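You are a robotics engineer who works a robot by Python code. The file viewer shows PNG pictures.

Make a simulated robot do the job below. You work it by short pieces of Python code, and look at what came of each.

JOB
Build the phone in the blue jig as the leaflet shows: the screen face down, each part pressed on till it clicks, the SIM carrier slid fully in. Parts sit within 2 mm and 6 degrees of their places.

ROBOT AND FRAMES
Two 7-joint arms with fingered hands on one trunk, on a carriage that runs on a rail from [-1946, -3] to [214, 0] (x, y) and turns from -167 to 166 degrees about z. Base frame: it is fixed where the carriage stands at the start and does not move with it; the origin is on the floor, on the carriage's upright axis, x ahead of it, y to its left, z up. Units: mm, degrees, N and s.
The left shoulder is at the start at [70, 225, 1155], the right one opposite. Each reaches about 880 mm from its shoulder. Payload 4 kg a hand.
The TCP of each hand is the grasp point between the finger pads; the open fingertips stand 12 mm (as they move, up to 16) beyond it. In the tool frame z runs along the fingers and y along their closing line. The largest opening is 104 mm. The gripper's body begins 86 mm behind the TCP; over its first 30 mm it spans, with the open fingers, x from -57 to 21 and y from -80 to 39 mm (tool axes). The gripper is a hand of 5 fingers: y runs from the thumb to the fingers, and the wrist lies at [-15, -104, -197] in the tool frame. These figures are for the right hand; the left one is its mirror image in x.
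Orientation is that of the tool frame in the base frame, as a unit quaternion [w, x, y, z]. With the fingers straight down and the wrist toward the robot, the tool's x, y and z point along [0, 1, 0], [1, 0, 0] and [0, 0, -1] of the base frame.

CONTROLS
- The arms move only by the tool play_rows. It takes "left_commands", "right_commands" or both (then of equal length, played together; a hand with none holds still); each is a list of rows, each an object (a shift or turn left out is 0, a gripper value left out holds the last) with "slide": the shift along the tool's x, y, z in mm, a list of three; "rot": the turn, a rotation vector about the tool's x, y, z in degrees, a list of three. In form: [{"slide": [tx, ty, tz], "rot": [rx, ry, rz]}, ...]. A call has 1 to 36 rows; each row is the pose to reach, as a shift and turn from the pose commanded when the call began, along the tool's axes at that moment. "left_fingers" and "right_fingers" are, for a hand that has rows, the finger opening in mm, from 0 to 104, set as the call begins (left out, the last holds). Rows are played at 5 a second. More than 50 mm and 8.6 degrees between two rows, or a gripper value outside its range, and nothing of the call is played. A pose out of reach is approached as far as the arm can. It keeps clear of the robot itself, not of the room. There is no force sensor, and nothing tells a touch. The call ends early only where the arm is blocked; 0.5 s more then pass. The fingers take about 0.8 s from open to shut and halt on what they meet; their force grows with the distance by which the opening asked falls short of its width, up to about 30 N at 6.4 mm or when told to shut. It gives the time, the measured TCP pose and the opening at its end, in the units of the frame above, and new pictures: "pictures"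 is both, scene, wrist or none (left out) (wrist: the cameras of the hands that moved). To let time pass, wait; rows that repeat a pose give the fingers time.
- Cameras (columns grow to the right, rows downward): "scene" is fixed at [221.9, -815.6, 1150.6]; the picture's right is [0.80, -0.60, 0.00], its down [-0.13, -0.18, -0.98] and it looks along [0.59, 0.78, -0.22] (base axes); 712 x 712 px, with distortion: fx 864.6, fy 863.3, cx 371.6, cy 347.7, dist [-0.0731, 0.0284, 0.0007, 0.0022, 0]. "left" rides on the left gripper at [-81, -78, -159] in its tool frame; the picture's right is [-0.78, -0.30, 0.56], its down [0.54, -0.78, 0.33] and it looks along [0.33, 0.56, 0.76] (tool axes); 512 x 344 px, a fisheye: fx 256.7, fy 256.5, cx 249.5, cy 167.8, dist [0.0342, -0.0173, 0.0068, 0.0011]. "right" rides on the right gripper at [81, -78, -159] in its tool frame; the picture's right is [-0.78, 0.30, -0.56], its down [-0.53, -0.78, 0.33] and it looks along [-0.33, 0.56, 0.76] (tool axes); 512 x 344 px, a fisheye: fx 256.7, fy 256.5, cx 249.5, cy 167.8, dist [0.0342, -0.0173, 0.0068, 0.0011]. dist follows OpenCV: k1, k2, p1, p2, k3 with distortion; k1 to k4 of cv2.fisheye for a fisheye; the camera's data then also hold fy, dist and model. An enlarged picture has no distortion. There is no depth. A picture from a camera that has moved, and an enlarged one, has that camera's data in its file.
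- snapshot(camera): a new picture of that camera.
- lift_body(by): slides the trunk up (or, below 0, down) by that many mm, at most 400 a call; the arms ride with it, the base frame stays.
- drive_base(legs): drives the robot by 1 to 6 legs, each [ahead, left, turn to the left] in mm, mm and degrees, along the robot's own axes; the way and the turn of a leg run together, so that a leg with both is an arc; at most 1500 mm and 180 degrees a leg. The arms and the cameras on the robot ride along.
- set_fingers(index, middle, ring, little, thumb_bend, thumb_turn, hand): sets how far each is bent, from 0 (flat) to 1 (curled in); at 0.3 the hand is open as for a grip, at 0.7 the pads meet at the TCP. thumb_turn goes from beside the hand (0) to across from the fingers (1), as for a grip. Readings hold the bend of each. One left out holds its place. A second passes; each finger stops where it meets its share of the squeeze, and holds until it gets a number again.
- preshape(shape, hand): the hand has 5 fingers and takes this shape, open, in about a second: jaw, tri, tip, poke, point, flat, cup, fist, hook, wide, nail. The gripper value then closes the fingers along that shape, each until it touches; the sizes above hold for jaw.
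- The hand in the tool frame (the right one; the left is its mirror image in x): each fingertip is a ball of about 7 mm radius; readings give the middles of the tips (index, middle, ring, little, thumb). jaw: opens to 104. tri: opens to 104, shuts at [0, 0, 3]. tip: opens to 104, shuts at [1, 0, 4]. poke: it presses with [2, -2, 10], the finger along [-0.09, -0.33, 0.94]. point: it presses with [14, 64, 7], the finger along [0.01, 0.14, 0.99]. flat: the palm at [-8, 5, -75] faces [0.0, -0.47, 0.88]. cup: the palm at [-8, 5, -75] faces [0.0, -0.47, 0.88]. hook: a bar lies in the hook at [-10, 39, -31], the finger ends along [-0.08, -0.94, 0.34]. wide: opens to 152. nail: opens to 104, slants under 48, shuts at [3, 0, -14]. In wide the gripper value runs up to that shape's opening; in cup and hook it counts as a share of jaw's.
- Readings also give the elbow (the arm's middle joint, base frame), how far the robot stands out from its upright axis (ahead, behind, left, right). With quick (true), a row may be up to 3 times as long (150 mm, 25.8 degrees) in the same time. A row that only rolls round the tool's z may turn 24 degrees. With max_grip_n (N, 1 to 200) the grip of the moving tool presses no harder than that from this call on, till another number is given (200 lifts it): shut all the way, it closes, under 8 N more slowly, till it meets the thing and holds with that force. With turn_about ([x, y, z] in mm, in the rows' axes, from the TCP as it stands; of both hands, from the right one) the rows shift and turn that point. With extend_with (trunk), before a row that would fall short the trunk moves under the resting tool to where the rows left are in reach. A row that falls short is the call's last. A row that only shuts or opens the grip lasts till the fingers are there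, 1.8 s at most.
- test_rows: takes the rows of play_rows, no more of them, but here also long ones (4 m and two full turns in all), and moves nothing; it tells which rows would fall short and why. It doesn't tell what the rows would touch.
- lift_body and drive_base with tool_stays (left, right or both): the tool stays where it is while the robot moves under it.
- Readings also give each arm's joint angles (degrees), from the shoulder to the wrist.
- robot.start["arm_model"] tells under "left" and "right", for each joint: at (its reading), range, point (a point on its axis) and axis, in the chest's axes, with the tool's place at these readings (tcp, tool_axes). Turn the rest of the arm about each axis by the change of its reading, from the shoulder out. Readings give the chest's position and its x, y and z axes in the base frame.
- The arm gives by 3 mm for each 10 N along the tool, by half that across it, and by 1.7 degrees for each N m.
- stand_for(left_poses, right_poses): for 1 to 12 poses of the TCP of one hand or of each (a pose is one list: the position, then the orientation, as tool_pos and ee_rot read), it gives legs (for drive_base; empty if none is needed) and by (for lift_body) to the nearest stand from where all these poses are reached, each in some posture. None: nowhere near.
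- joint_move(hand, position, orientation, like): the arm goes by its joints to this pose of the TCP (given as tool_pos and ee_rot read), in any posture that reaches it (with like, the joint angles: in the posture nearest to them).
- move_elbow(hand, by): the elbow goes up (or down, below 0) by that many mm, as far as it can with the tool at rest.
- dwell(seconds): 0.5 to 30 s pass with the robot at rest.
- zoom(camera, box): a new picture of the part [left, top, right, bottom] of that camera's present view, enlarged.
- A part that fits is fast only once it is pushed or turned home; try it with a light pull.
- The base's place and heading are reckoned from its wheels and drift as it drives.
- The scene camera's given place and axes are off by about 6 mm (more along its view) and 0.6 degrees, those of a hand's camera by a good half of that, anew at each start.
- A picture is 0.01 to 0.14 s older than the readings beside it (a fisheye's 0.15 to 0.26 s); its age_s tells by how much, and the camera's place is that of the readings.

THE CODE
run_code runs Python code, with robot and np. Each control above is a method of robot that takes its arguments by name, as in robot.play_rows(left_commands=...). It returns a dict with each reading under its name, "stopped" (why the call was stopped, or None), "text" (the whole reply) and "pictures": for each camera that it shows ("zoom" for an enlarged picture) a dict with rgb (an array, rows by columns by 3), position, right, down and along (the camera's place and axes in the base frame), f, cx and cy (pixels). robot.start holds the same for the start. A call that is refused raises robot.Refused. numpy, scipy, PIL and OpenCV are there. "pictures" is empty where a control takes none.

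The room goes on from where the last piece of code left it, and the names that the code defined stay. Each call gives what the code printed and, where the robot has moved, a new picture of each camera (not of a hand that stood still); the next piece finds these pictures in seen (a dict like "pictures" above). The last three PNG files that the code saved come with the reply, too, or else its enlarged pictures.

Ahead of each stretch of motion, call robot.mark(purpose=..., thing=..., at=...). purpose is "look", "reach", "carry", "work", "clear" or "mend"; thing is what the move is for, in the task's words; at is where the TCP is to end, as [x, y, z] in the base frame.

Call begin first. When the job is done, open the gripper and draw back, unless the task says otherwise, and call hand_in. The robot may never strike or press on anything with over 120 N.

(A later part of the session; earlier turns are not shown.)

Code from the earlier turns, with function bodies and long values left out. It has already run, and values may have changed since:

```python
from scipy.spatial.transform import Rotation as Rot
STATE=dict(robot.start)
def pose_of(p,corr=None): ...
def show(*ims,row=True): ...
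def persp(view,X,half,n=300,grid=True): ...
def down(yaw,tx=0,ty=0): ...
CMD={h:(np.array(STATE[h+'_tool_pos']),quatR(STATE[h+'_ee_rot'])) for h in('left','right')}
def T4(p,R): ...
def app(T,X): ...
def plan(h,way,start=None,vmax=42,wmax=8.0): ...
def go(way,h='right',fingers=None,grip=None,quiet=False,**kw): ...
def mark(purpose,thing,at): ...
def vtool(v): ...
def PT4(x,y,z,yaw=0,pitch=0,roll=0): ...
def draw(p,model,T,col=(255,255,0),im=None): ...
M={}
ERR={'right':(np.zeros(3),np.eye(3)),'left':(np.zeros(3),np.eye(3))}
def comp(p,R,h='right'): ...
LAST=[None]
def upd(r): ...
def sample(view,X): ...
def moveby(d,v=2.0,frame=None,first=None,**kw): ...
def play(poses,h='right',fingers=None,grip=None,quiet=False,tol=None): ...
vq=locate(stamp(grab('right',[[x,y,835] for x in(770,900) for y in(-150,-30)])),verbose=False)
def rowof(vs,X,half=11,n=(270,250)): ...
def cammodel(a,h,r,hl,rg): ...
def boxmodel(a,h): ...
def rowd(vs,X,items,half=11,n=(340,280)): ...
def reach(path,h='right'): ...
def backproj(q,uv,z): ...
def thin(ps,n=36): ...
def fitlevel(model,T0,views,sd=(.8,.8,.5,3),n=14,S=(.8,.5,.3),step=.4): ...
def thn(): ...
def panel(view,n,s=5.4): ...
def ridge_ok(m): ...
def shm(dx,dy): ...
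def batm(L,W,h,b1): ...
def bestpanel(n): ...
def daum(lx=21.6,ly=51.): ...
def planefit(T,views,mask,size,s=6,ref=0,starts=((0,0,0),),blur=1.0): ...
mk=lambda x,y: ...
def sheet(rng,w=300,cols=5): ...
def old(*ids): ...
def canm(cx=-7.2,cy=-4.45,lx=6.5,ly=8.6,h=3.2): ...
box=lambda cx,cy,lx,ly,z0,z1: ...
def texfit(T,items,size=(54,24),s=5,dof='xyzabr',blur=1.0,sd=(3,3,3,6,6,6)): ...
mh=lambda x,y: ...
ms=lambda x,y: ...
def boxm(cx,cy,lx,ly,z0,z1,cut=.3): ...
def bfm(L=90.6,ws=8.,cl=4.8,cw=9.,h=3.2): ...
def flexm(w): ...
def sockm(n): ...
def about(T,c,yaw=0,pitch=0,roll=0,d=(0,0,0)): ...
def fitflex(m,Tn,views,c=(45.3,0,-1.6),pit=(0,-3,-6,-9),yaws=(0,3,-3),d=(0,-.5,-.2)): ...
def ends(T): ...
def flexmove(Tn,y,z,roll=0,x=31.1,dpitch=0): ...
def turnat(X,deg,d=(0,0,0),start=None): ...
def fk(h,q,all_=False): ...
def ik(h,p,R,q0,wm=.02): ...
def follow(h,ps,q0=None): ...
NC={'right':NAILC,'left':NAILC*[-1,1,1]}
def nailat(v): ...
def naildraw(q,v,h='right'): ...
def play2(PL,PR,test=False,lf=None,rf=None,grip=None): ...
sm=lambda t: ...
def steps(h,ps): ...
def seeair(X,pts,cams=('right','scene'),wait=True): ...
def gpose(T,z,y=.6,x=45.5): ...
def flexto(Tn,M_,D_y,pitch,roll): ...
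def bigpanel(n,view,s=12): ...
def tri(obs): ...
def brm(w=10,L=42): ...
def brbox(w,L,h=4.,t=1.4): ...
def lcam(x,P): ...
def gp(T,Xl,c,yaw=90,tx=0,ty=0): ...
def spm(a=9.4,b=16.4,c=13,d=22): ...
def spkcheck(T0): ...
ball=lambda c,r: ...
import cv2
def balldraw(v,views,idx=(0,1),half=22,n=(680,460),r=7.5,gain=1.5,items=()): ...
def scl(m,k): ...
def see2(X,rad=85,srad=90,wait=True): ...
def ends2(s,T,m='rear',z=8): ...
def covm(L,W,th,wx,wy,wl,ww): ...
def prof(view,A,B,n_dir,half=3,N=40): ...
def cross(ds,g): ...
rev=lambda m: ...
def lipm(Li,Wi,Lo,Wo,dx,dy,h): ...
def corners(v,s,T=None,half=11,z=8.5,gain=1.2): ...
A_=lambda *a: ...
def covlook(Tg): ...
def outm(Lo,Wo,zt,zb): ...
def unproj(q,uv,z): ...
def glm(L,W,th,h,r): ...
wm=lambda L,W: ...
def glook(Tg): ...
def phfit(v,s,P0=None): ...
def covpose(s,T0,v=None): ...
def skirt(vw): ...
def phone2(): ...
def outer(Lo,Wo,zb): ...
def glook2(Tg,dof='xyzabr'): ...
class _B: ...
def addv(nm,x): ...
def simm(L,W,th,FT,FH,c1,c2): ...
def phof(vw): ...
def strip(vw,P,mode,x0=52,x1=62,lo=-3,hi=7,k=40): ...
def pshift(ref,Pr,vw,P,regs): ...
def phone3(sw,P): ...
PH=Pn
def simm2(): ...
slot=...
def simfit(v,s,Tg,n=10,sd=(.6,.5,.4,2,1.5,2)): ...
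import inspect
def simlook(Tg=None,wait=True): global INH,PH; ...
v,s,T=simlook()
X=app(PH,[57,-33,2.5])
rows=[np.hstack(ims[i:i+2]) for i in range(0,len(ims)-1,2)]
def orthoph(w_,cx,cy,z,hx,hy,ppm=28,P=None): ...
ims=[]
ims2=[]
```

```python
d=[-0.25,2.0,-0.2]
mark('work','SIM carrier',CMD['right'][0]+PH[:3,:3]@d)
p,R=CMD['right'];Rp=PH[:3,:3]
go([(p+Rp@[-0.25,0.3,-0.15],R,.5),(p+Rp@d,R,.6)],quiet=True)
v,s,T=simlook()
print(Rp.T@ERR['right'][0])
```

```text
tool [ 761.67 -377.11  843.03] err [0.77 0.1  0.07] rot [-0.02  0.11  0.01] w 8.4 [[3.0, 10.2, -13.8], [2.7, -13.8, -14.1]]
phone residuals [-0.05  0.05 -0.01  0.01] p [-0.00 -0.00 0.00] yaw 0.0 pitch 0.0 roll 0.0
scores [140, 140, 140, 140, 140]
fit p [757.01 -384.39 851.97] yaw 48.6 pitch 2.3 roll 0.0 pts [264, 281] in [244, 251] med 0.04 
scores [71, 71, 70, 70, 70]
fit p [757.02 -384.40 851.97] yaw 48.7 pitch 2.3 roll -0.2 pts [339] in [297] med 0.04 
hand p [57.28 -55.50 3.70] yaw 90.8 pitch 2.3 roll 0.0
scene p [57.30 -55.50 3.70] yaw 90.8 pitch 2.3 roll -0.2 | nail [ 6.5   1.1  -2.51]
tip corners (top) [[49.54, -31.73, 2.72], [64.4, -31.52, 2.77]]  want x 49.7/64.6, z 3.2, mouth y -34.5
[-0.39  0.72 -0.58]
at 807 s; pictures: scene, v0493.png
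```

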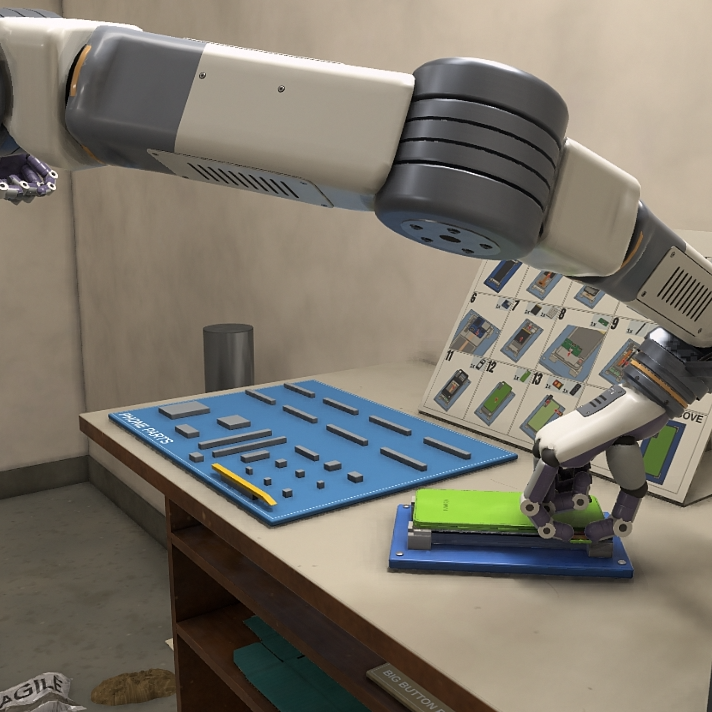

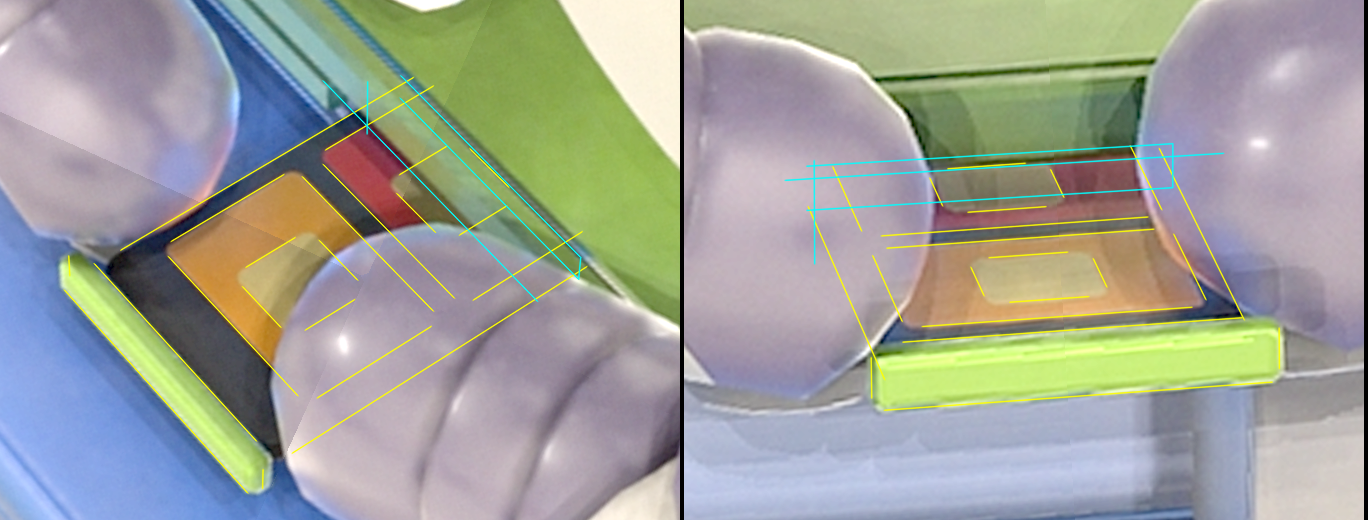

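```python
Pi=np.linalg.inv(PH)
for b,r_ in v['balls']: print(app(Pi,b))
print(STATE['left_fingertips'],STATE['left_grip_width'],STATE['left_bend'])
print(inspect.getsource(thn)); print(NC)
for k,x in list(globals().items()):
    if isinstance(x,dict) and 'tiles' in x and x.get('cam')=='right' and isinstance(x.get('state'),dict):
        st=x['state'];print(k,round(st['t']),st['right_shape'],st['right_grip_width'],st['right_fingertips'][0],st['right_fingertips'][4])
```

```text
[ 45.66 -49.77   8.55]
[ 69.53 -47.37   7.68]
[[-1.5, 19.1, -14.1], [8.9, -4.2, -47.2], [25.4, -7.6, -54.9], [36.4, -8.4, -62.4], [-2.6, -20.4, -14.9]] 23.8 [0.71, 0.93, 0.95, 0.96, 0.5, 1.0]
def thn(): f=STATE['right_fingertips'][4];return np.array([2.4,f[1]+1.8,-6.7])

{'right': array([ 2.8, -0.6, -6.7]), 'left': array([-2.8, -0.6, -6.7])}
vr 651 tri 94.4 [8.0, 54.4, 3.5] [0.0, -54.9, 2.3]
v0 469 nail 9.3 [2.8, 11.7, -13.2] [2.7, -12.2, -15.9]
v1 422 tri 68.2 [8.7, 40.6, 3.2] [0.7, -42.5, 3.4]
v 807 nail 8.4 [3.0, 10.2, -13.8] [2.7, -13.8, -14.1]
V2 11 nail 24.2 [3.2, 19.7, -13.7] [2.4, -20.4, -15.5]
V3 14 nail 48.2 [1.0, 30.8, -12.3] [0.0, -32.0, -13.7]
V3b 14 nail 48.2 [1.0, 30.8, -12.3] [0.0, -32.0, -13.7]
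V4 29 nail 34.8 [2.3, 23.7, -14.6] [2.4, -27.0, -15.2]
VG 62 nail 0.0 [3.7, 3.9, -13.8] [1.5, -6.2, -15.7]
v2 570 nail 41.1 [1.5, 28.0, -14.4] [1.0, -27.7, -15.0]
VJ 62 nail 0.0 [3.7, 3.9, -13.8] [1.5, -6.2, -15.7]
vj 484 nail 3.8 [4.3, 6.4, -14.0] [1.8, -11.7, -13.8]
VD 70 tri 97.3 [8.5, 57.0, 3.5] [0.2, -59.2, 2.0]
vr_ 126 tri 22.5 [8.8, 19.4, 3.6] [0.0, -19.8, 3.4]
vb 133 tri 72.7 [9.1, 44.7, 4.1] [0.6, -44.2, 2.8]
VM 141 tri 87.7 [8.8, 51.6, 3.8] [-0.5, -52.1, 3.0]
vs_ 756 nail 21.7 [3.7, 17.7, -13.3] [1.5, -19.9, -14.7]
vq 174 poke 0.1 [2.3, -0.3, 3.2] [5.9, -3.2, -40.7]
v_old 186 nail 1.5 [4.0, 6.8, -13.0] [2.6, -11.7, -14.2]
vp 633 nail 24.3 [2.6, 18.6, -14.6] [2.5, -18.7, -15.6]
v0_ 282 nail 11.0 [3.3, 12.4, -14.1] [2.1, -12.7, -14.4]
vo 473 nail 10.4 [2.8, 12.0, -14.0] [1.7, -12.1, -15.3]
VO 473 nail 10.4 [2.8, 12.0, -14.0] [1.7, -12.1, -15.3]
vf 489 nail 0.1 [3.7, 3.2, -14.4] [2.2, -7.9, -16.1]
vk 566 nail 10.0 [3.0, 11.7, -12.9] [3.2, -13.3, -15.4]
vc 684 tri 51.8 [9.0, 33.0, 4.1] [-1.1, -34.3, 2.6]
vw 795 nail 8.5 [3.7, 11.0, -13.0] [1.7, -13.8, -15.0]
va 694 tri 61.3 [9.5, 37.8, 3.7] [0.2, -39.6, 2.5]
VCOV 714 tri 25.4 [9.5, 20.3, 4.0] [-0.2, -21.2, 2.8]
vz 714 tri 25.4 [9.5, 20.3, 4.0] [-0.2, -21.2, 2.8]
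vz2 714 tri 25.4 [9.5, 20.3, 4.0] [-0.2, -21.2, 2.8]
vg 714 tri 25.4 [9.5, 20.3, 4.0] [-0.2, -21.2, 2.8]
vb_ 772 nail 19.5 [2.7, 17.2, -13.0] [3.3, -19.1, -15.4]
at 807 s; pictures: none, as the robot has not moved
```

```python
ims=[]
for w_,half in ((v,42),(s,48)):
    q=persp(w_,app(PH,[57,-45,10]),half,(900,760));a=q['rgb'].astype(float);q['rgb']=(255*np.clip(a/np.percentile(a,99.5),0,1)**.7).astype(np.uint8);ims.append(q['rgb'])
show(*ims)
```

```text
at 807 s; pictures: v0494.png
```

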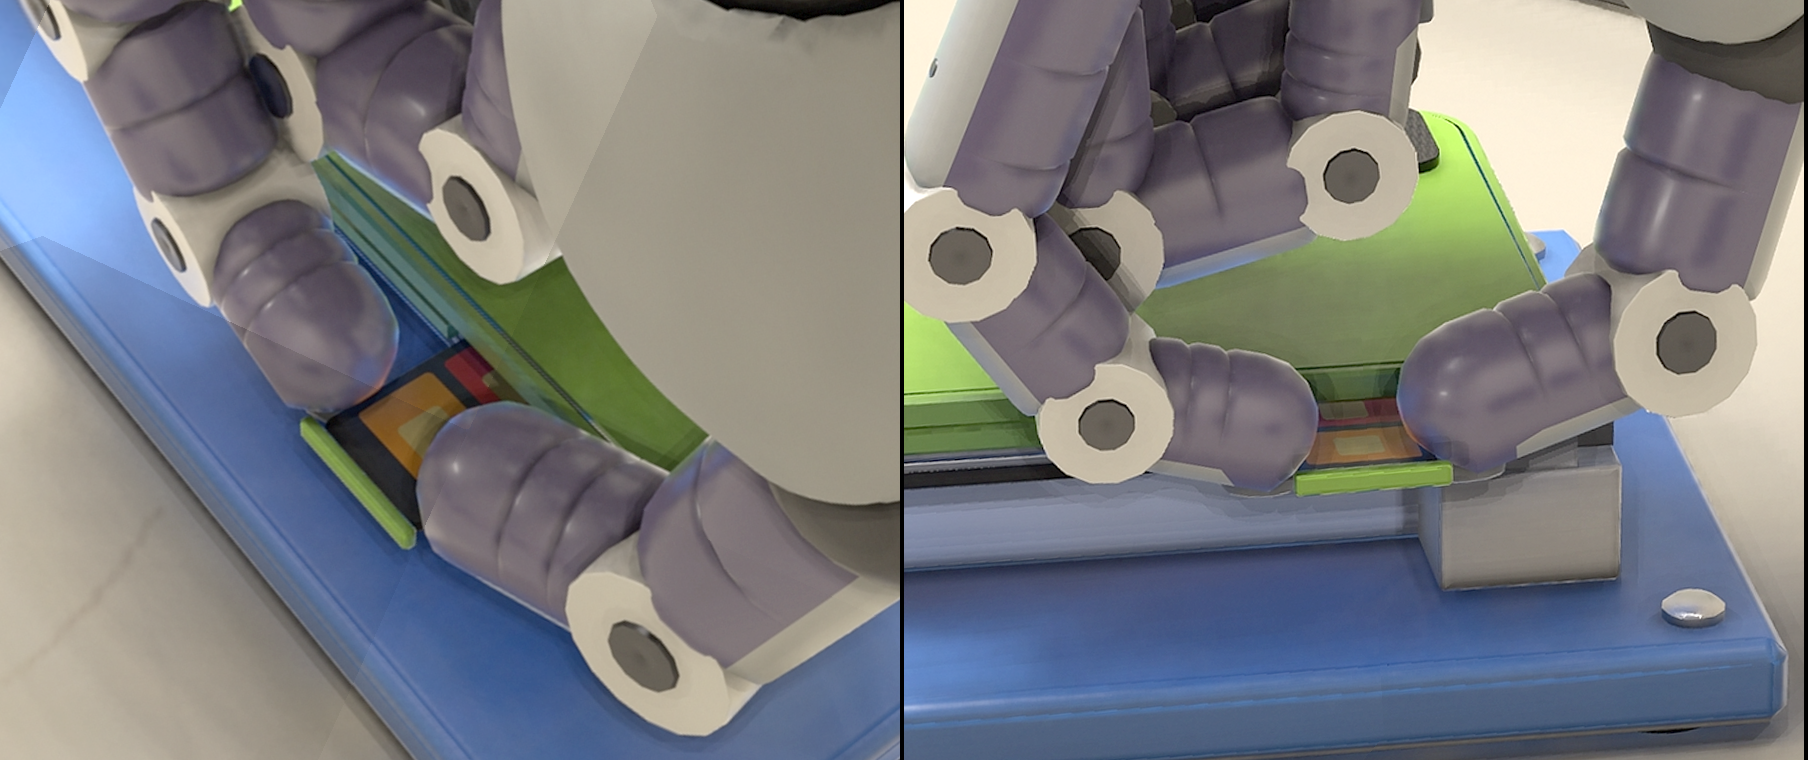

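```python
d=[0,1.7,-0.3]
mark('work','SIM carrier',CMD['right'][0]+PH[:3,:3]@d)
moveby(d,v=.6)
v,s,T=simlook()
Pi=np.linalg.inv(PH);print(PH[:3,:3].T@ERR['right'][0],[app(Pi,b) for b,_ in v['balls']])
```

```text
tool [ 762.66 -375.83  842.61] err [ 0.62  0.12 -0.05] rot [-0.03  0.07  0.01] w 8.4 [[3.0, 10.2, -13.8], [2.7, -13.8, -14.1]]
phone residuals [-0.05  0.05 -0.    0.  ] p [-0.00 -0.01 0.00] yaw 0.0 pitch 0.0 roll 0.0
scores [128, 127, 127, 127, 123]
fit p [758.15 -383.09 850.97] yaw 47.4 pitch -0.1 roll -0.6 pts [253, 264] in [214, 228] med 0.05 
scores [70, 70, 70, 70, 70]
fit p [757.96 -382.92 850.98] yaw 48.2 pitch 0.1 roll -0.2 pts [335] in [287] med 0.04 
hand p [57.32 -53.77 2.70] yaw 89.8 pitch -0.1 roll -0.6
scene p [57.00 -53.77 2.71] yaw 90.4 pitch 0.1 roll -0.2 | nail [ 6.19  0.56 -1.82]
tip corners (top) [[49.43, -29.92, 2.64], [64.28, -29.83, 2.71]]  want x 49.7/64.6, z 3.2, mouth y -34.5
[ 0.28  0.56 -0.34] [array([ 46.34, -48.24,   8.49]), array([ 70.2 , -45.82,   7.63])]
at 808 s; pictures: scene, v0495.png
```

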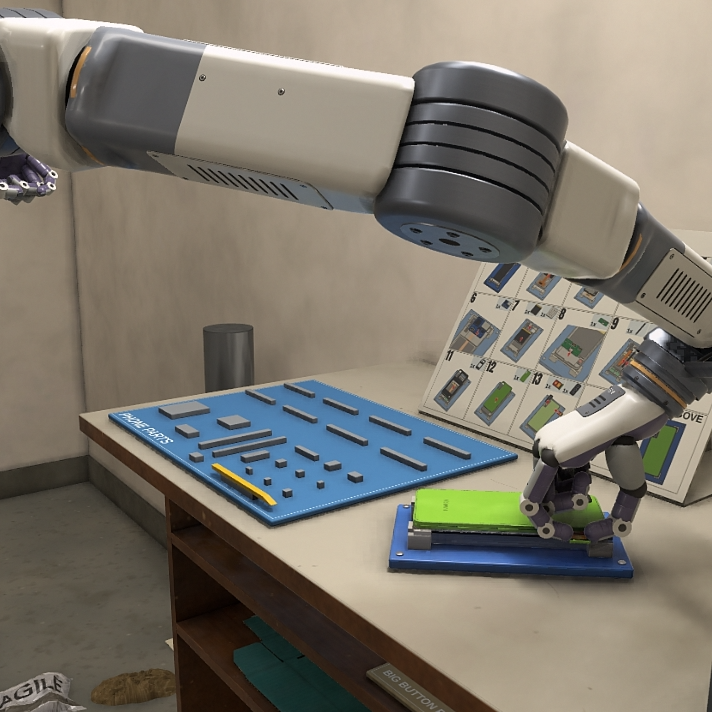

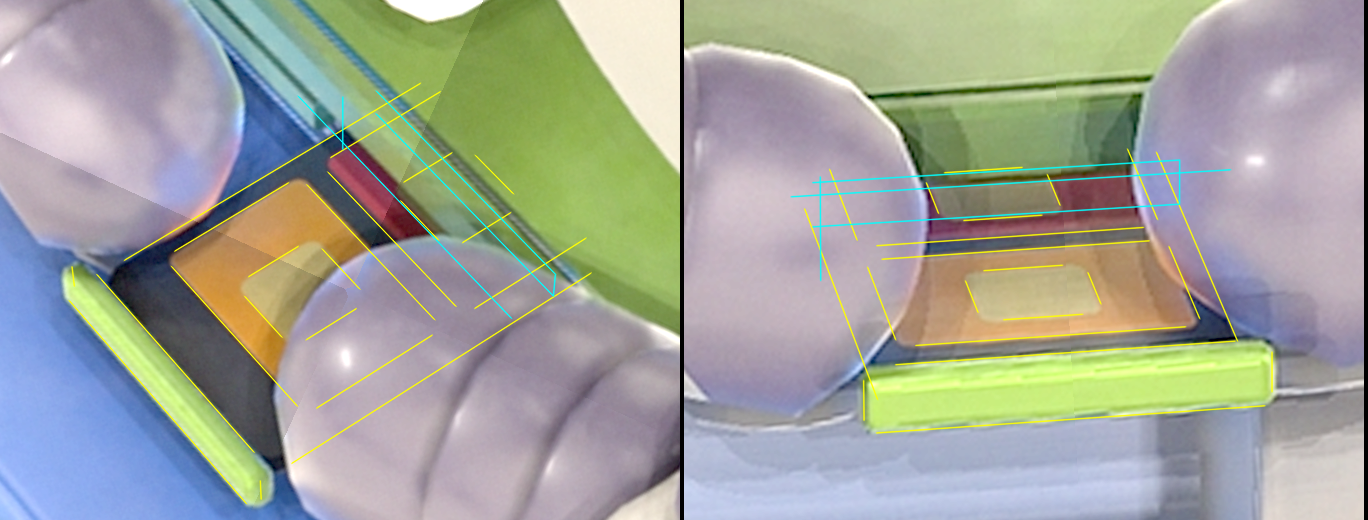

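```python
BC=np.array([2.3,-0.3,3.2]);Rp=PH[:3,:3]
def pushpose(b,yaw,beta):
    R=Rot.from_rotvec(np.radians(beta)*PH[:3,0]).as_matrix()@down(yaw)
    return app(PH,b)-R@BC,R
print(STATE['right_joint angles'],[j['range'] for j in robot.start['arm_model']['right']['joints']] if isinstance(robot.start['arm_model']['right'],dict) and 'joints' in robot.start['arm_model']['right'] else robot.start['arm_model']['right'])
p0,R0=CMD['right']
for yaw in (110,125,140,160,180):
    for beta in (25,35,45):
        a=pushpose([57,-72,6],yaw,beta);b=pushpose([57,-40,2],yaw,beta)
        ps=plan('right',[(p0+[0,0,8],R0),a,b])
        fd=Rp.T@a[1]@np.array([-.09,-.33,.94]);cam=app(np.linalg.inv(PH),b[0]+b[1]@[81,-78,-159])
        print(yaw,beta,reach(ps),'finger',fd.round(2),'cam',cam.round(0))
```

```text
[7.1, 81.1, -28.0, 64.5, -64.8, 99.5, 42.3] {'at': [81.29, 55.3, -40.46, 112.67, -109.47, 107.15, -136.5], 'range': [[-66.0, 170.0], [-23.0, 147.0], [-147.0, 147.0], [2.0, 144.0], [-164.0, 164.0], [-115.0, 115.0], [-172.0, 172.0]], 'point': [[70.0, -155.0, 0.0], [70.0, -225.0, 0.0], [127.4, -308.9, -8.8], [274.2, -497.1, -15.9], [328.0, -442.1, 54.5], [409.8, -299.0, 196.5], [442.9, -299.0, 152.6]], 'axis': [[0.0, -1.0, 0.0], [-0.1514, 0.0, -0.9885], [0.5627, -0.8221, -0.0862], [-0.5201, -0.4332, 0.7361], [0.3759, 0.6578, 0.6527], [-0.5498, 0.7253, -0.4143], [0.6019, 0.0, -0.7986]], 'slides': [False, False, False, False, False, False, False], 'tcp': [514.3, -284.0, -0.7], 'tool_axes': [[0.0, 1.0, 0.0], [1.0, 0.0, 0.0001], [0.0001, 0.0, -1.0]]}
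110 25 ok finger [ 0.33  0.33 -0.88] cam [  89. -205.  104.]
110 35 ok finger [ 0.33  0.48 -0.81] cam [  89. -220.   74.]
110 45 ok finger [ 0.33  0.61 -0.72] cam [  89. -230.   42.]
125 25 ok finger [ 0.34  0.41 -0.85] cam [ 115. -194.  109.]
125 35 ok finger [ 0.34  0.55 -0.76] cam [ 115. -210.   81.]
125 45 ok finger [ 0.34  0.67 -0.65] cam [ 115. -221.   50.]
140 25 ok finger [ 0.33  0.49 -0.81] cam [ 138. -177.  117.]
140 35 ok finger [ 0.33  0.62 -0.71] cam [ 138. -195.   91.]
140 45 ok finger [ 0.33  0.74 -0.59] cam [ 138. -208.   63.]
160 25 ok finger [ 0.27  0.59 -0.76] cam [ 159. -148.  131.]
160 35 ok finger [ 0.27  0.71 -0.65] cam [ 159. -169.  110.]
160 45 ok finger [ 0.27  0.81 -0.52] cam [ 159. -186.   86.]
180 25 ok finger [ 0.18  0.66 -0.73] cam [ 167. -114.  146.]
180 35 ok finger [ 0.18  0.78 -0.6 ] cam [ 167. -138.  131.]
180 45 ok finger [ 0.18  0.87 -0.46] cam [ 167. -159.  112.]
at 808 s; pictures: scene
```

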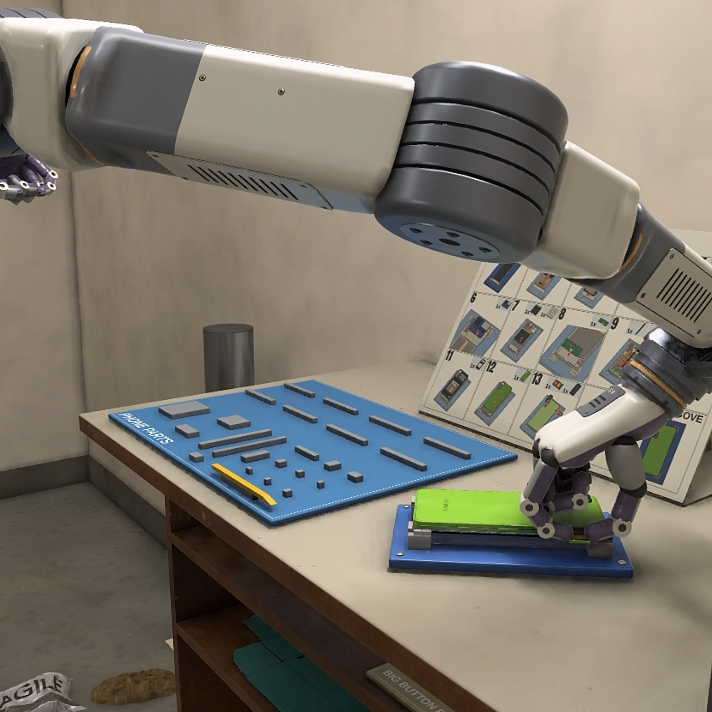

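```python
mark('clear','SIM carrier',CMD['right'][0]+[0,0,8])
Tprev=T.copy()
play([CMD['right']]*3,fingers=17,quiet=True)
v,s,T=simlook(Tprev@T4(np.array([23.9-4,0,0]),np.eye(3))@PT4(0,0,0,0,-3,0)@T4(np.array([-19.9,0,0]),np.eye(3)),wait=False)
```

```text
tool [ 762.77 -375.6   841.94] err [ 0.72  0.35 -0.72] rot [-0.05  0.11  0.02] w 17.8 [[3.6, 13.5, -13.2], [3.0, -18.5, -14.9]]
phone residuals [-0.06  0.06 -0.02  0.01] p [0.00 0.03 0.00] yaw 0.0 pitch 0.0 roll 0.0
scores [184, 129, 128, 123, 120]
fit p [756.86 -382.39 848.53] yaw 44.9 pitch -7.2 roll -0.3 pts [394, 445] in [290, 342] med 0.06 
scores [109, 109, 109, 109, 109]
fit p [756.82 -382.36 848.57] yaw 45.1 pitch -7.2 roll 0.2 pts [533] in [469] med 0.04 
hand p [55.93 -54.18 0.26] yaw 87.2 pitch -7.2 roll -0.4
scene p [55.78 -54.15 0.30] yaw 87.2 pitch -7.2 roll 0.2 | nail [ 6.6  -0.26 -0.92]
tip corners (top) [[49.51, -30.11, 3.33], [64.35, -30.82, 3.27]]  want x 49.7/64.6, z 3.2, mouth y -34.5
at 809 s; pictures: scene, right, v0496.png
```

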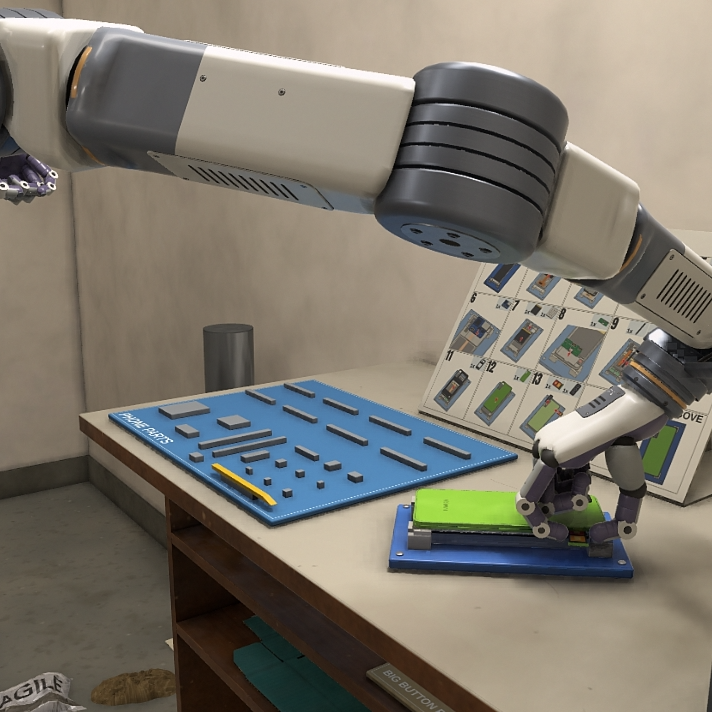

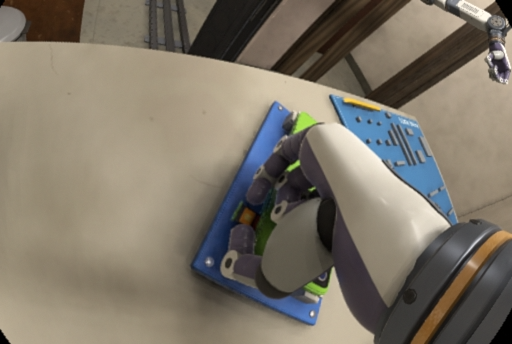

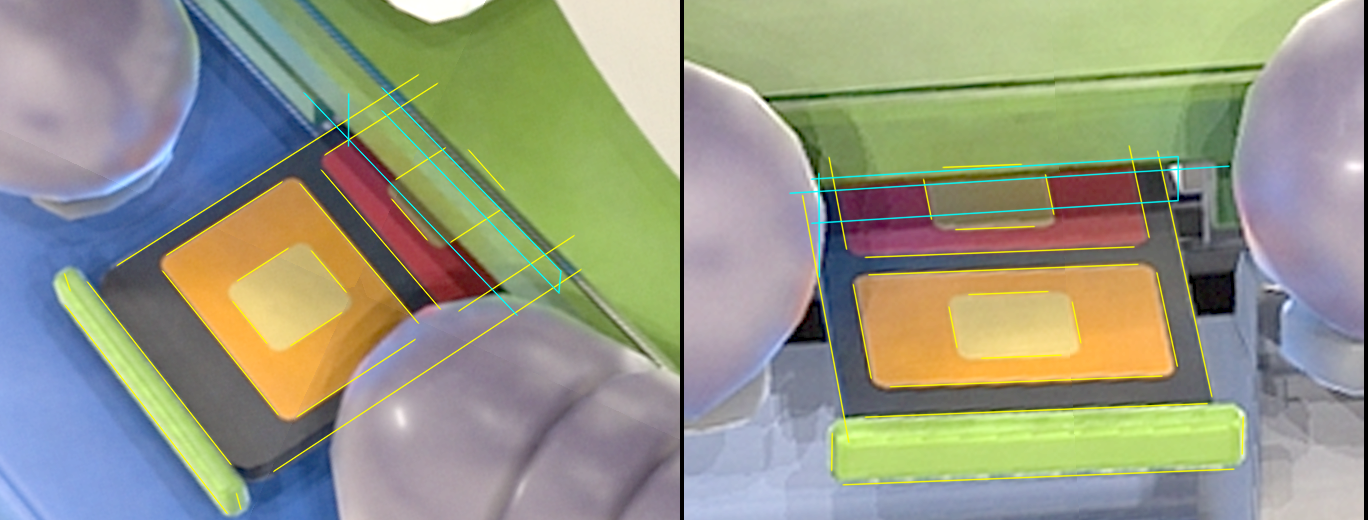

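```python
Pi=np.linalg.inv(PH);Rp=PH[:3,:3];Tsim=T.copy()
p0,R0=CMD['right']
A=pushpose([55.8,-76,2],160,30)
way=[(p0+[0,0,7]+Rp@[0,-1.5,0],R0,4),(p0+[0,0,10]+Rp@[0,-8,0],Rot.from_rotvec(0.15*Rot.from_matrix(A[1]@R0.T).as_rotvec()).as_matrix()@R0,8),(A[0],A[1],12)]
ps=plan('right',way);print(len(ps),reach(ps))
def boxd(P,lo,hi): return np.linalg.norm(np.maximum(0,np.maximum(np.array(lo)-P,P-np.array(hi))))
pts={'idx':([3.6,13.5,-13.2],8.3),'idxk':([3.6,36,-16],9),'th':([3,-18.5,-14.9],9),'thk':([3,-42,-25],10)}
for p,R in [CMD['right']]+ps:
    o=[]
    for k,(c,r_) in pts.items():
        P=app(Pi,p+ERR['right'][0]+R@c)
        o.append('%s %5.1f %5.1f %5.1f'%(k,boxd(P,[47.3,-55.6,-1.8],[65,-38,2.3])-r_,boxd(P,[-80,-38.7,-3],[80,38,8.2])-r_,boxd(P,[66.5,-46,-19],[88,-30,.55])-r_))
    print(' | '.join(o))
```

```text
8 ok
idx  -1.5   2.1  16.6 | idxk  19.3   3.5  38.5 | th   1.9  -2.1  -2.0 | thk  26.3  10.6   9.1
idx   1.4   3.2  17.9 | idxk  20.6   5.5  39.5 | th   4.0  -0.9   1.5 | thk  27.8  12.4  12.1
idx   4.6   5.1  19.6 | idxk  22.2   7.9  40.7 | th   6.6   1.5   5.0 | thk  29.6  14.6  15.2
idx   7.2  13.6  23.2 | idxk  23.7  17.0  43.4 | th   9.1   9.1  10.0 | thk  31.4  19.1  19.1
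idx   9.1  19.3  26.0 | idxk  25.3  23.6  45.7 | th   9.7  13.7  13.0 | thk  31.6  21.8  21.2
idx  12.6  25.1  29.5 | idxk  28.1  30.3  48.6 | th  11.4  18.4  16.6 | thk  32.2  25.1  24.0
idx  17.0  30.9  33.4 | idxk  31.7  37.0  52.0 | th  14.1  23.2  20.6 | thk  33.4  28.9  27.2
idx  21.8  36.6  37.5 | idxk  36.0  43.7  55.7 | th  17.4  28.0  24.8 | thk  35.1  33.0  30.9
idx  26.8  42.2  41.9 | idxk  40.5  50.2  59.6 | th  21.2  32.9  29.2 | thk  37.4  37.4  34.9
at 809 s; pictures: scene
```

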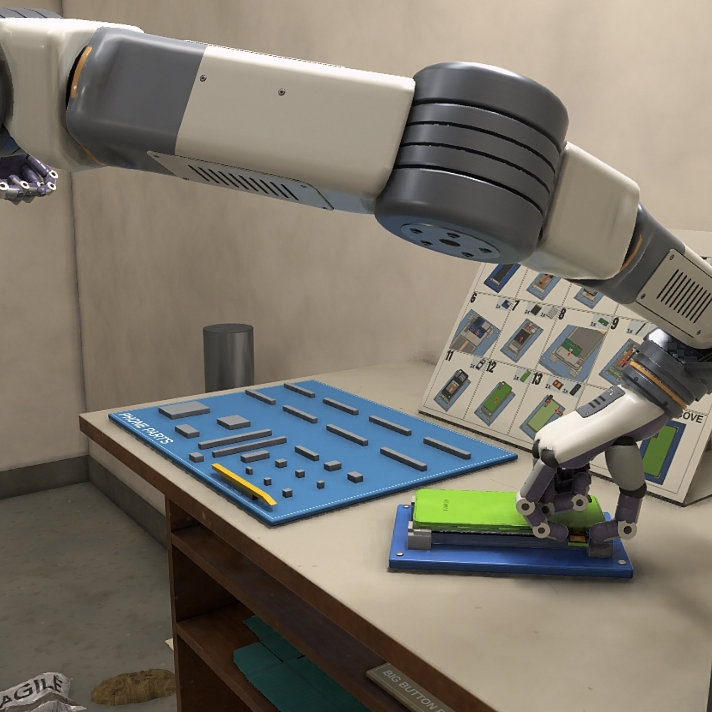

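```python
A=pushpose([55.8,-75,3.5],160,30)
way[-1]=(A[0],A[1],12)
mark('reach','SIM carrier',A[0])
go(way,quiet=True,wmax=7)
upd(robot.preshape(shape='poke',hand='right'))
print(STATE['right_fingertips'],STATE['right_grip_width'],STATE['right_bend'])
v,s=see2(app(PH,[57,-55,2]),rad=34,srad=34,wait=False)
ims=[]
for w_,half in ((v,30),(s,30)):
    q=persp(w_,app(PH,[57,-55,2]),half,(800,640));a=q['rgb'].astype(float);q['rgb']=(255*np.clip(a/np.percentile(a,99.5),0,1)**.7).astype(np.uint8)
    draw(q,M['sim2'],Tsim,(255,255,0));draw(q,slot,PH,(0,255,255));ims.append(q['rgb'])
show(*ims)
print(Rp.T@ERR['right'][0],[app(Pi,b) for b,_ in v['balls']])
```

```text
[[1.2, 7.7, 4.7], [-8.9, -5.1, -45.5], [-25.2, -7.6, -48.7], [-37.8, -9.5, -55.4], [9.1, 0.2, -40.1]] 0.0 [0.65, 0.91, 0.92, 0.92, 1.0, 0.95]
tool [ 743.3  -396.32  854.66] err [ 1.2   0.64 -0.89] rot [ 0.09 -0.09 -0.28] w 0.0 [[1.2, 7.7, 4.7], [9.1, 0.2, -40.1]]
[ 0.46  1.39 -0.95] [array([ 48.42, -74.54,   0.26]), array([  58.25, -100.99,   36.71])]
at 813 s; pictures: scene, right, v0497.png
```

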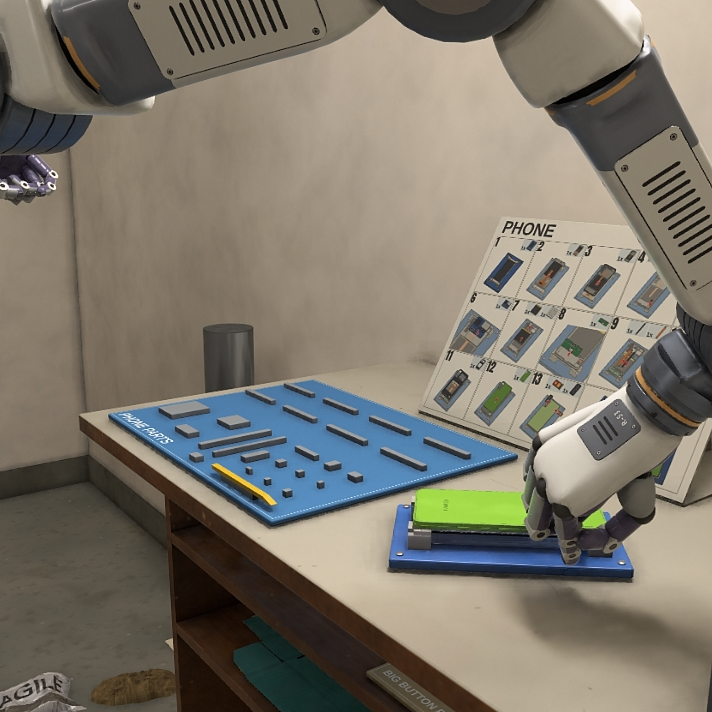

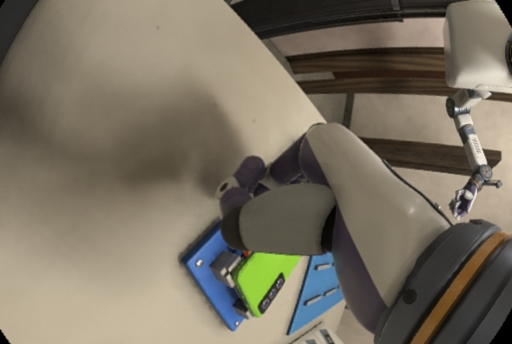

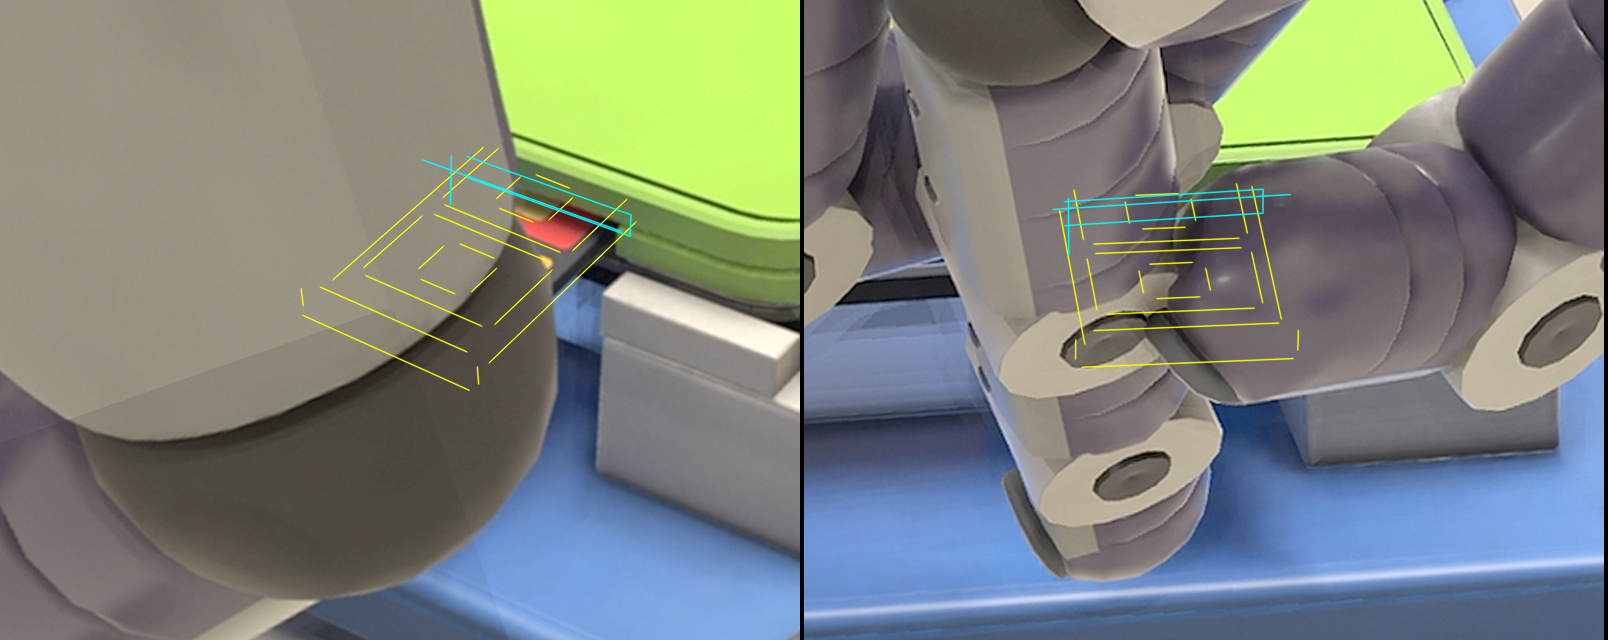

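```python
import types
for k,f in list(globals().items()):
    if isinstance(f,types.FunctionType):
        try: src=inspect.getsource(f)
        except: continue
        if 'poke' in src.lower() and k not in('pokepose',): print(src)
print(vq['state']['right_fingertips'],vq['state']['right_bend'])
print(LAST[0][:1500])
print(robot.test_rows(right_commands=[{}])['text'])
```

```text
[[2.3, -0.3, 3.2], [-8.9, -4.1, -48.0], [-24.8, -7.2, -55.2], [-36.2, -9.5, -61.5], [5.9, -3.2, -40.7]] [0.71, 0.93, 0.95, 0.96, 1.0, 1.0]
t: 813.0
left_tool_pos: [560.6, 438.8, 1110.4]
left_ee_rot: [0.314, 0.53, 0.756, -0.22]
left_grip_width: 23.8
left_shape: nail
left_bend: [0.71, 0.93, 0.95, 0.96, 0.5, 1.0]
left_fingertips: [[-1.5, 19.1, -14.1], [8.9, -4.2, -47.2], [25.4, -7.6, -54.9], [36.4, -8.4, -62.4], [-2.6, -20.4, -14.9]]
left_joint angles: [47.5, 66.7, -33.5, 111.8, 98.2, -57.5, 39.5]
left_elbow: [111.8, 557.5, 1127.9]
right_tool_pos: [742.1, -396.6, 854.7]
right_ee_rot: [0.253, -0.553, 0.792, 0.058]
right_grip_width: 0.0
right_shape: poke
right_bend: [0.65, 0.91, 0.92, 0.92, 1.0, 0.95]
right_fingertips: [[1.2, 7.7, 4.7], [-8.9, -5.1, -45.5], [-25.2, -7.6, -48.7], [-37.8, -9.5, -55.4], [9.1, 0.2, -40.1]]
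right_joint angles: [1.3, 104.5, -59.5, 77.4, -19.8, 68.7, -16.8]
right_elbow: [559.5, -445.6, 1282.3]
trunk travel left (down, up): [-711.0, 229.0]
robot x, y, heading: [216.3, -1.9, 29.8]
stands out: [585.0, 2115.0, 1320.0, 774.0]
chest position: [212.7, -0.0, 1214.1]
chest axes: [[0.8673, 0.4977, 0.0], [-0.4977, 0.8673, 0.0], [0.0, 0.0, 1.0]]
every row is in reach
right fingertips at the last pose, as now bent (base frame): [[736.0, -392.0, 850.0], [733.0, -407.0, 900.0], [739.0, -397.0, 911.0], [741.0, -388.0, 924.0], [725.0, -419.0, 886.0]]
at 813 s; pictures: scene
```

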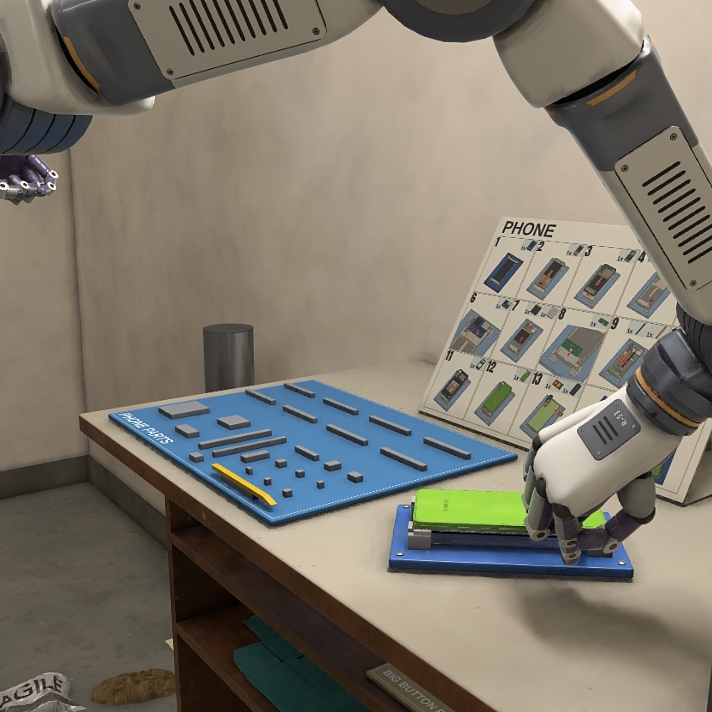

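```python
BC=np.array(STATE['right_fingertips'][0])
B=comp(*pushpose([55.8,-68.0,-1.2],160,30))
B=(app(PH,[55.8,-68.0,-1.2])-ERR['right'][0]-ERR['right'][1]@CMD['right'][1]@BC,CMD['right'][1])
mark('reach','SIM carrier',B[0])
go([(B[0],B[1],4)],quiet=True,grip=200)
v,s=see2(app(PH,[57,-55,2]),rad=34,srad=34)
def pushlook(v,s,Tt=None,half=26,y=-55):
    ims=[]
    for w_ in (v,s):
        q=persp(w_,app(PH,[57,y,2]),half,(800,640));a=q['rgb'].astype(float);q['rgb']=(255*np.clip(a/np.percentile(a,99.5),0,1)**.7).astype(np.uint8)
        if Tt is not None: draw(q,M['sim2'],Tt,(255,255,0))
        draw(q,slot,PH,(0,255,255));b=v['balls'][0][0];d=b-q['position'];z=d@q['along']
        cv2.circle(q['rgb'],(int(q['cx']+q['f']*(d@q['right'])/z),int(q['cy']+q['f']*(d@q['down'])/z)),int(q['f']*7.3/z),(255,0,0),1);ims.append(q['rgb'])
    show(*ims);print('err',(PH[:3,:3].T@ERR['right'][0]).round(2),'ball',app(np.linalg.inv(PH),v['balls'][0][0]),STATE['right_bend'])
pushlook(v,s,Tsim)
```

```text
tool [ 750.87 -395.95  853.67] err [-1.09  1.11 -0.42] rot [ 0.04 -0.05 -0.27] w 0.0 [[2.2, 1.2, 2.7], [6.1, -2.5, -41.1]]
err [-1.39 -0.04 -0.34] ball [ 60.36 -69.16   1.9 ] [0.71, 0.93, 0.95, 0.96, 1.0, 1.0]
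at 815 s; pictures: scene, right, v0498.png
```

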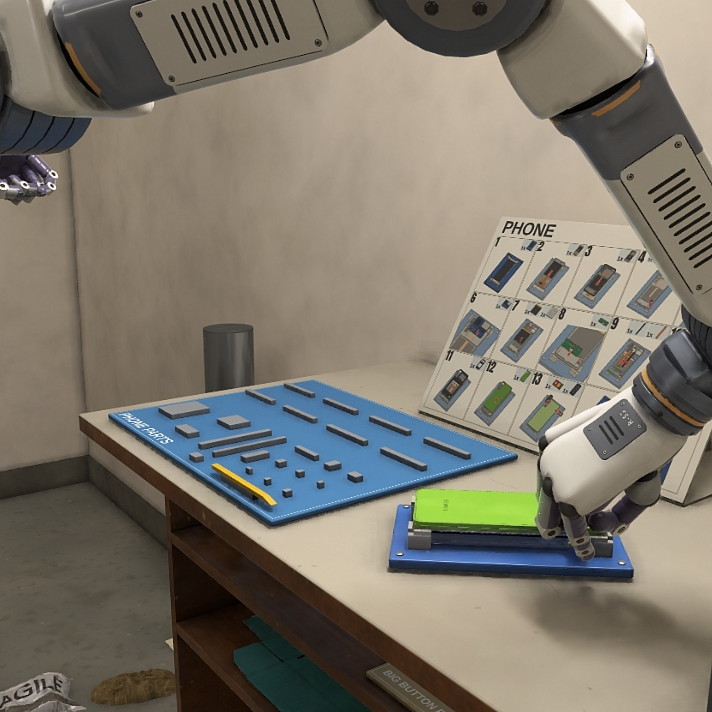

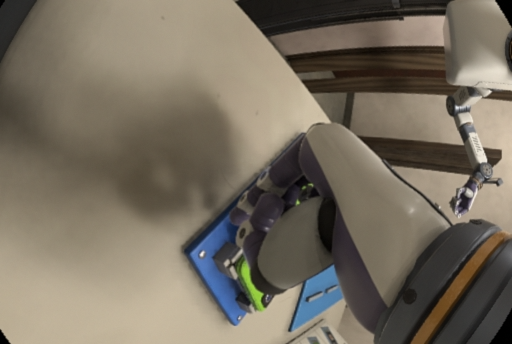

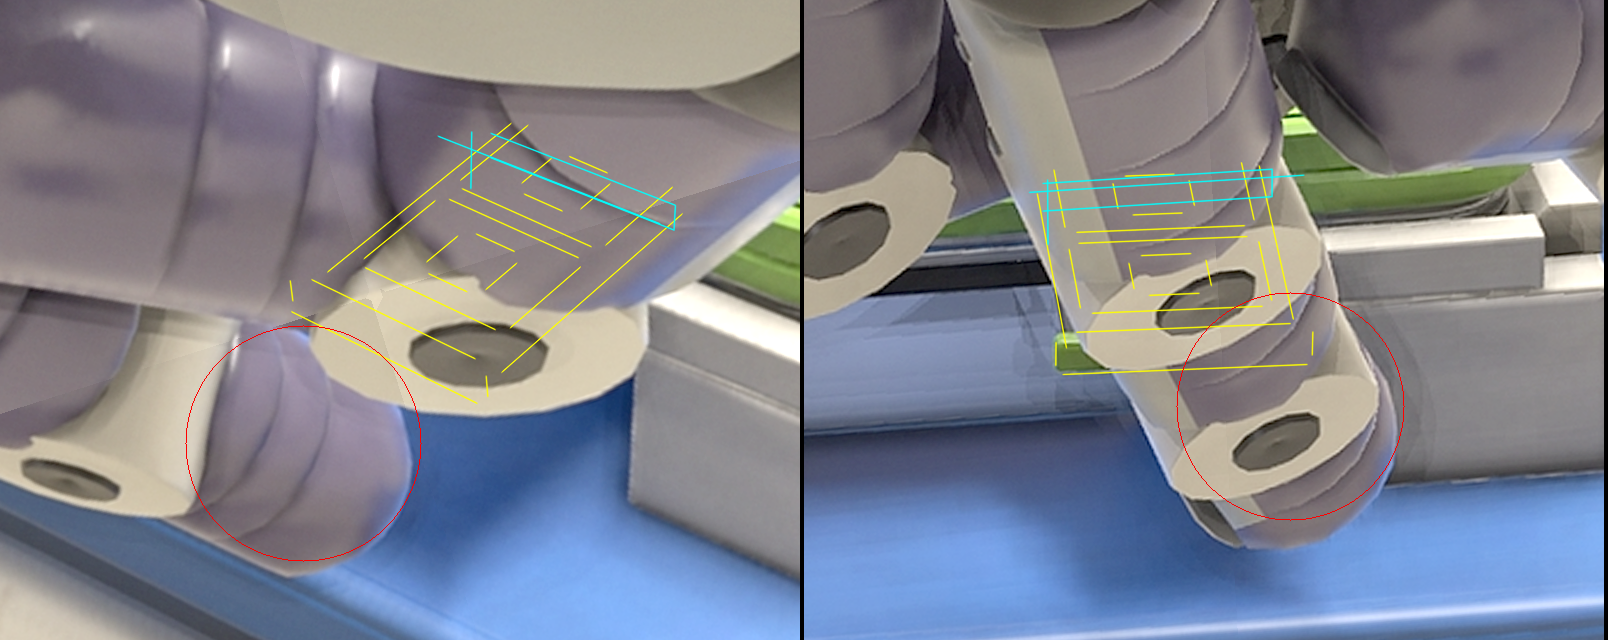

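```python
def ray(q,u,w): d=q['along']+(u-q['cx'])/q['f']*q['right']+(w-q['cy'])/q['f']*q['down'];return q['position'],d/np.linalg.norm(d)
qs=[persp(w_,app(PH,[57,-55,2]),26,(800,640)) for w_ in (v,s)]
def circfit(P):
    P=np.array(P,float);A_m=np.c_[2*P,np.ones(len(P))];c=np.linalg.lstsq(A_m,(P**2).sum(1),rcond=None)[0];return c[:2],np.sqrt(c[2]+c[:2]@c[:2])
c1,r1=circfit([(402,408),(410,450),(408,490),(395,520),(372,548),(335,570),(298,576)])
c2,r2=circfit([(1392-804,420),(1396-804,455),(1388-804,490),(1368-804,517),(1335-804,540),(1295-804,548)])
print(c1,r1,c2,r2)
rs=[ray(qs[0],*c1),ray(qs[1],*c2)]
Am=sum(np.eye(3)-np.outer(d,d) for o,d in rs);bm=sum((np.eye(3)-np.outer(d,d))@o for o,d in rs);Xb=np.linalg.solve(Am,bm)
print('centre',app(Pi,Xb),'miss',[np.linalg.norm(np.cross(Xb-o,d)) for o,d in rs],'radii',[r_*np.linalg.norm(Xb-q['position'])/q['f'] for r_,q in zip((r1,r2),qs)])
pt,Rt=vtool(v);print('in tool',Rt.T@(Xb-pt))
print([ (Rp.T@d).round(2) for o,d in rs])
```

```text
[293.98 458.59] 118.1376635831365 [492.88 448.39] 99.40663926447426
centre [ 60.26 -69.93   0.13] miss [np.float64(0.851362544958031), np.float64(0.8513625449579728)] radii [np.float64(7.301942655471846), np.float64(6.35658598067761)]
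in tool [3.61 1.87 3.84]
[array([-0.51,  0.61, -0.61]), array([ 0.15,  0.9 , -0.42])]
at 815 s; pictures: none, as the robot has not moved
```

```python
Rpush=CMD['right'][1].copy();BCv=Rt.T@(app(PH,[60.3,-69.6,0.7])-pt);print(BCv)
Eav=Rp@np.array([-0.4,0.6,-0.6])
def ballcmd(b,E=None): return app(PH,b)-(Eav if E is None else E)-Rt@BCv
way=[(ballcmd([55.7,-65,-1.1]),Rpush,3),(ballcmd([55.8,-62.4,-1.1]),Rpush,1.4),(ballcmd([56.7,-56.8,1.0]),Rpush,1.2)]
mark('work','SIM carrier',way[-1][0])
go(way,quiet=True)
v,s=see2(app(PH,[57,-50,2]),rad=34,srad=34)
pt2,Rt2=vtool(v);bb=app(Pi,pt2+Rt2@BCv);print('ball',bb)
Texp=PH@PT4(56.8,bb[1]+7.2+1.3,2.6,90,0,0)
pushlook(v,s,Texp,y=-50)
```

```text
[3.09 1.62 3.51]
tool [ 757.21 -383.42  855.2 ] err [0.5  1.55 0.55] rot [ 0.03 -0.26 -0.31] w 0.0 [[2.9, -0.3, 3.3], [6.1, -2.5, -41.1]]
ball [ 58.2  -56.43   2.61]
err [1.09 0.96 1.01] ball [ 59.91 -55.77   3.25] [0.71, 0.93, 0.95, 0.96, 1.0, 1.0]
at 818 s; pictures: scene, right, v0499.png
```

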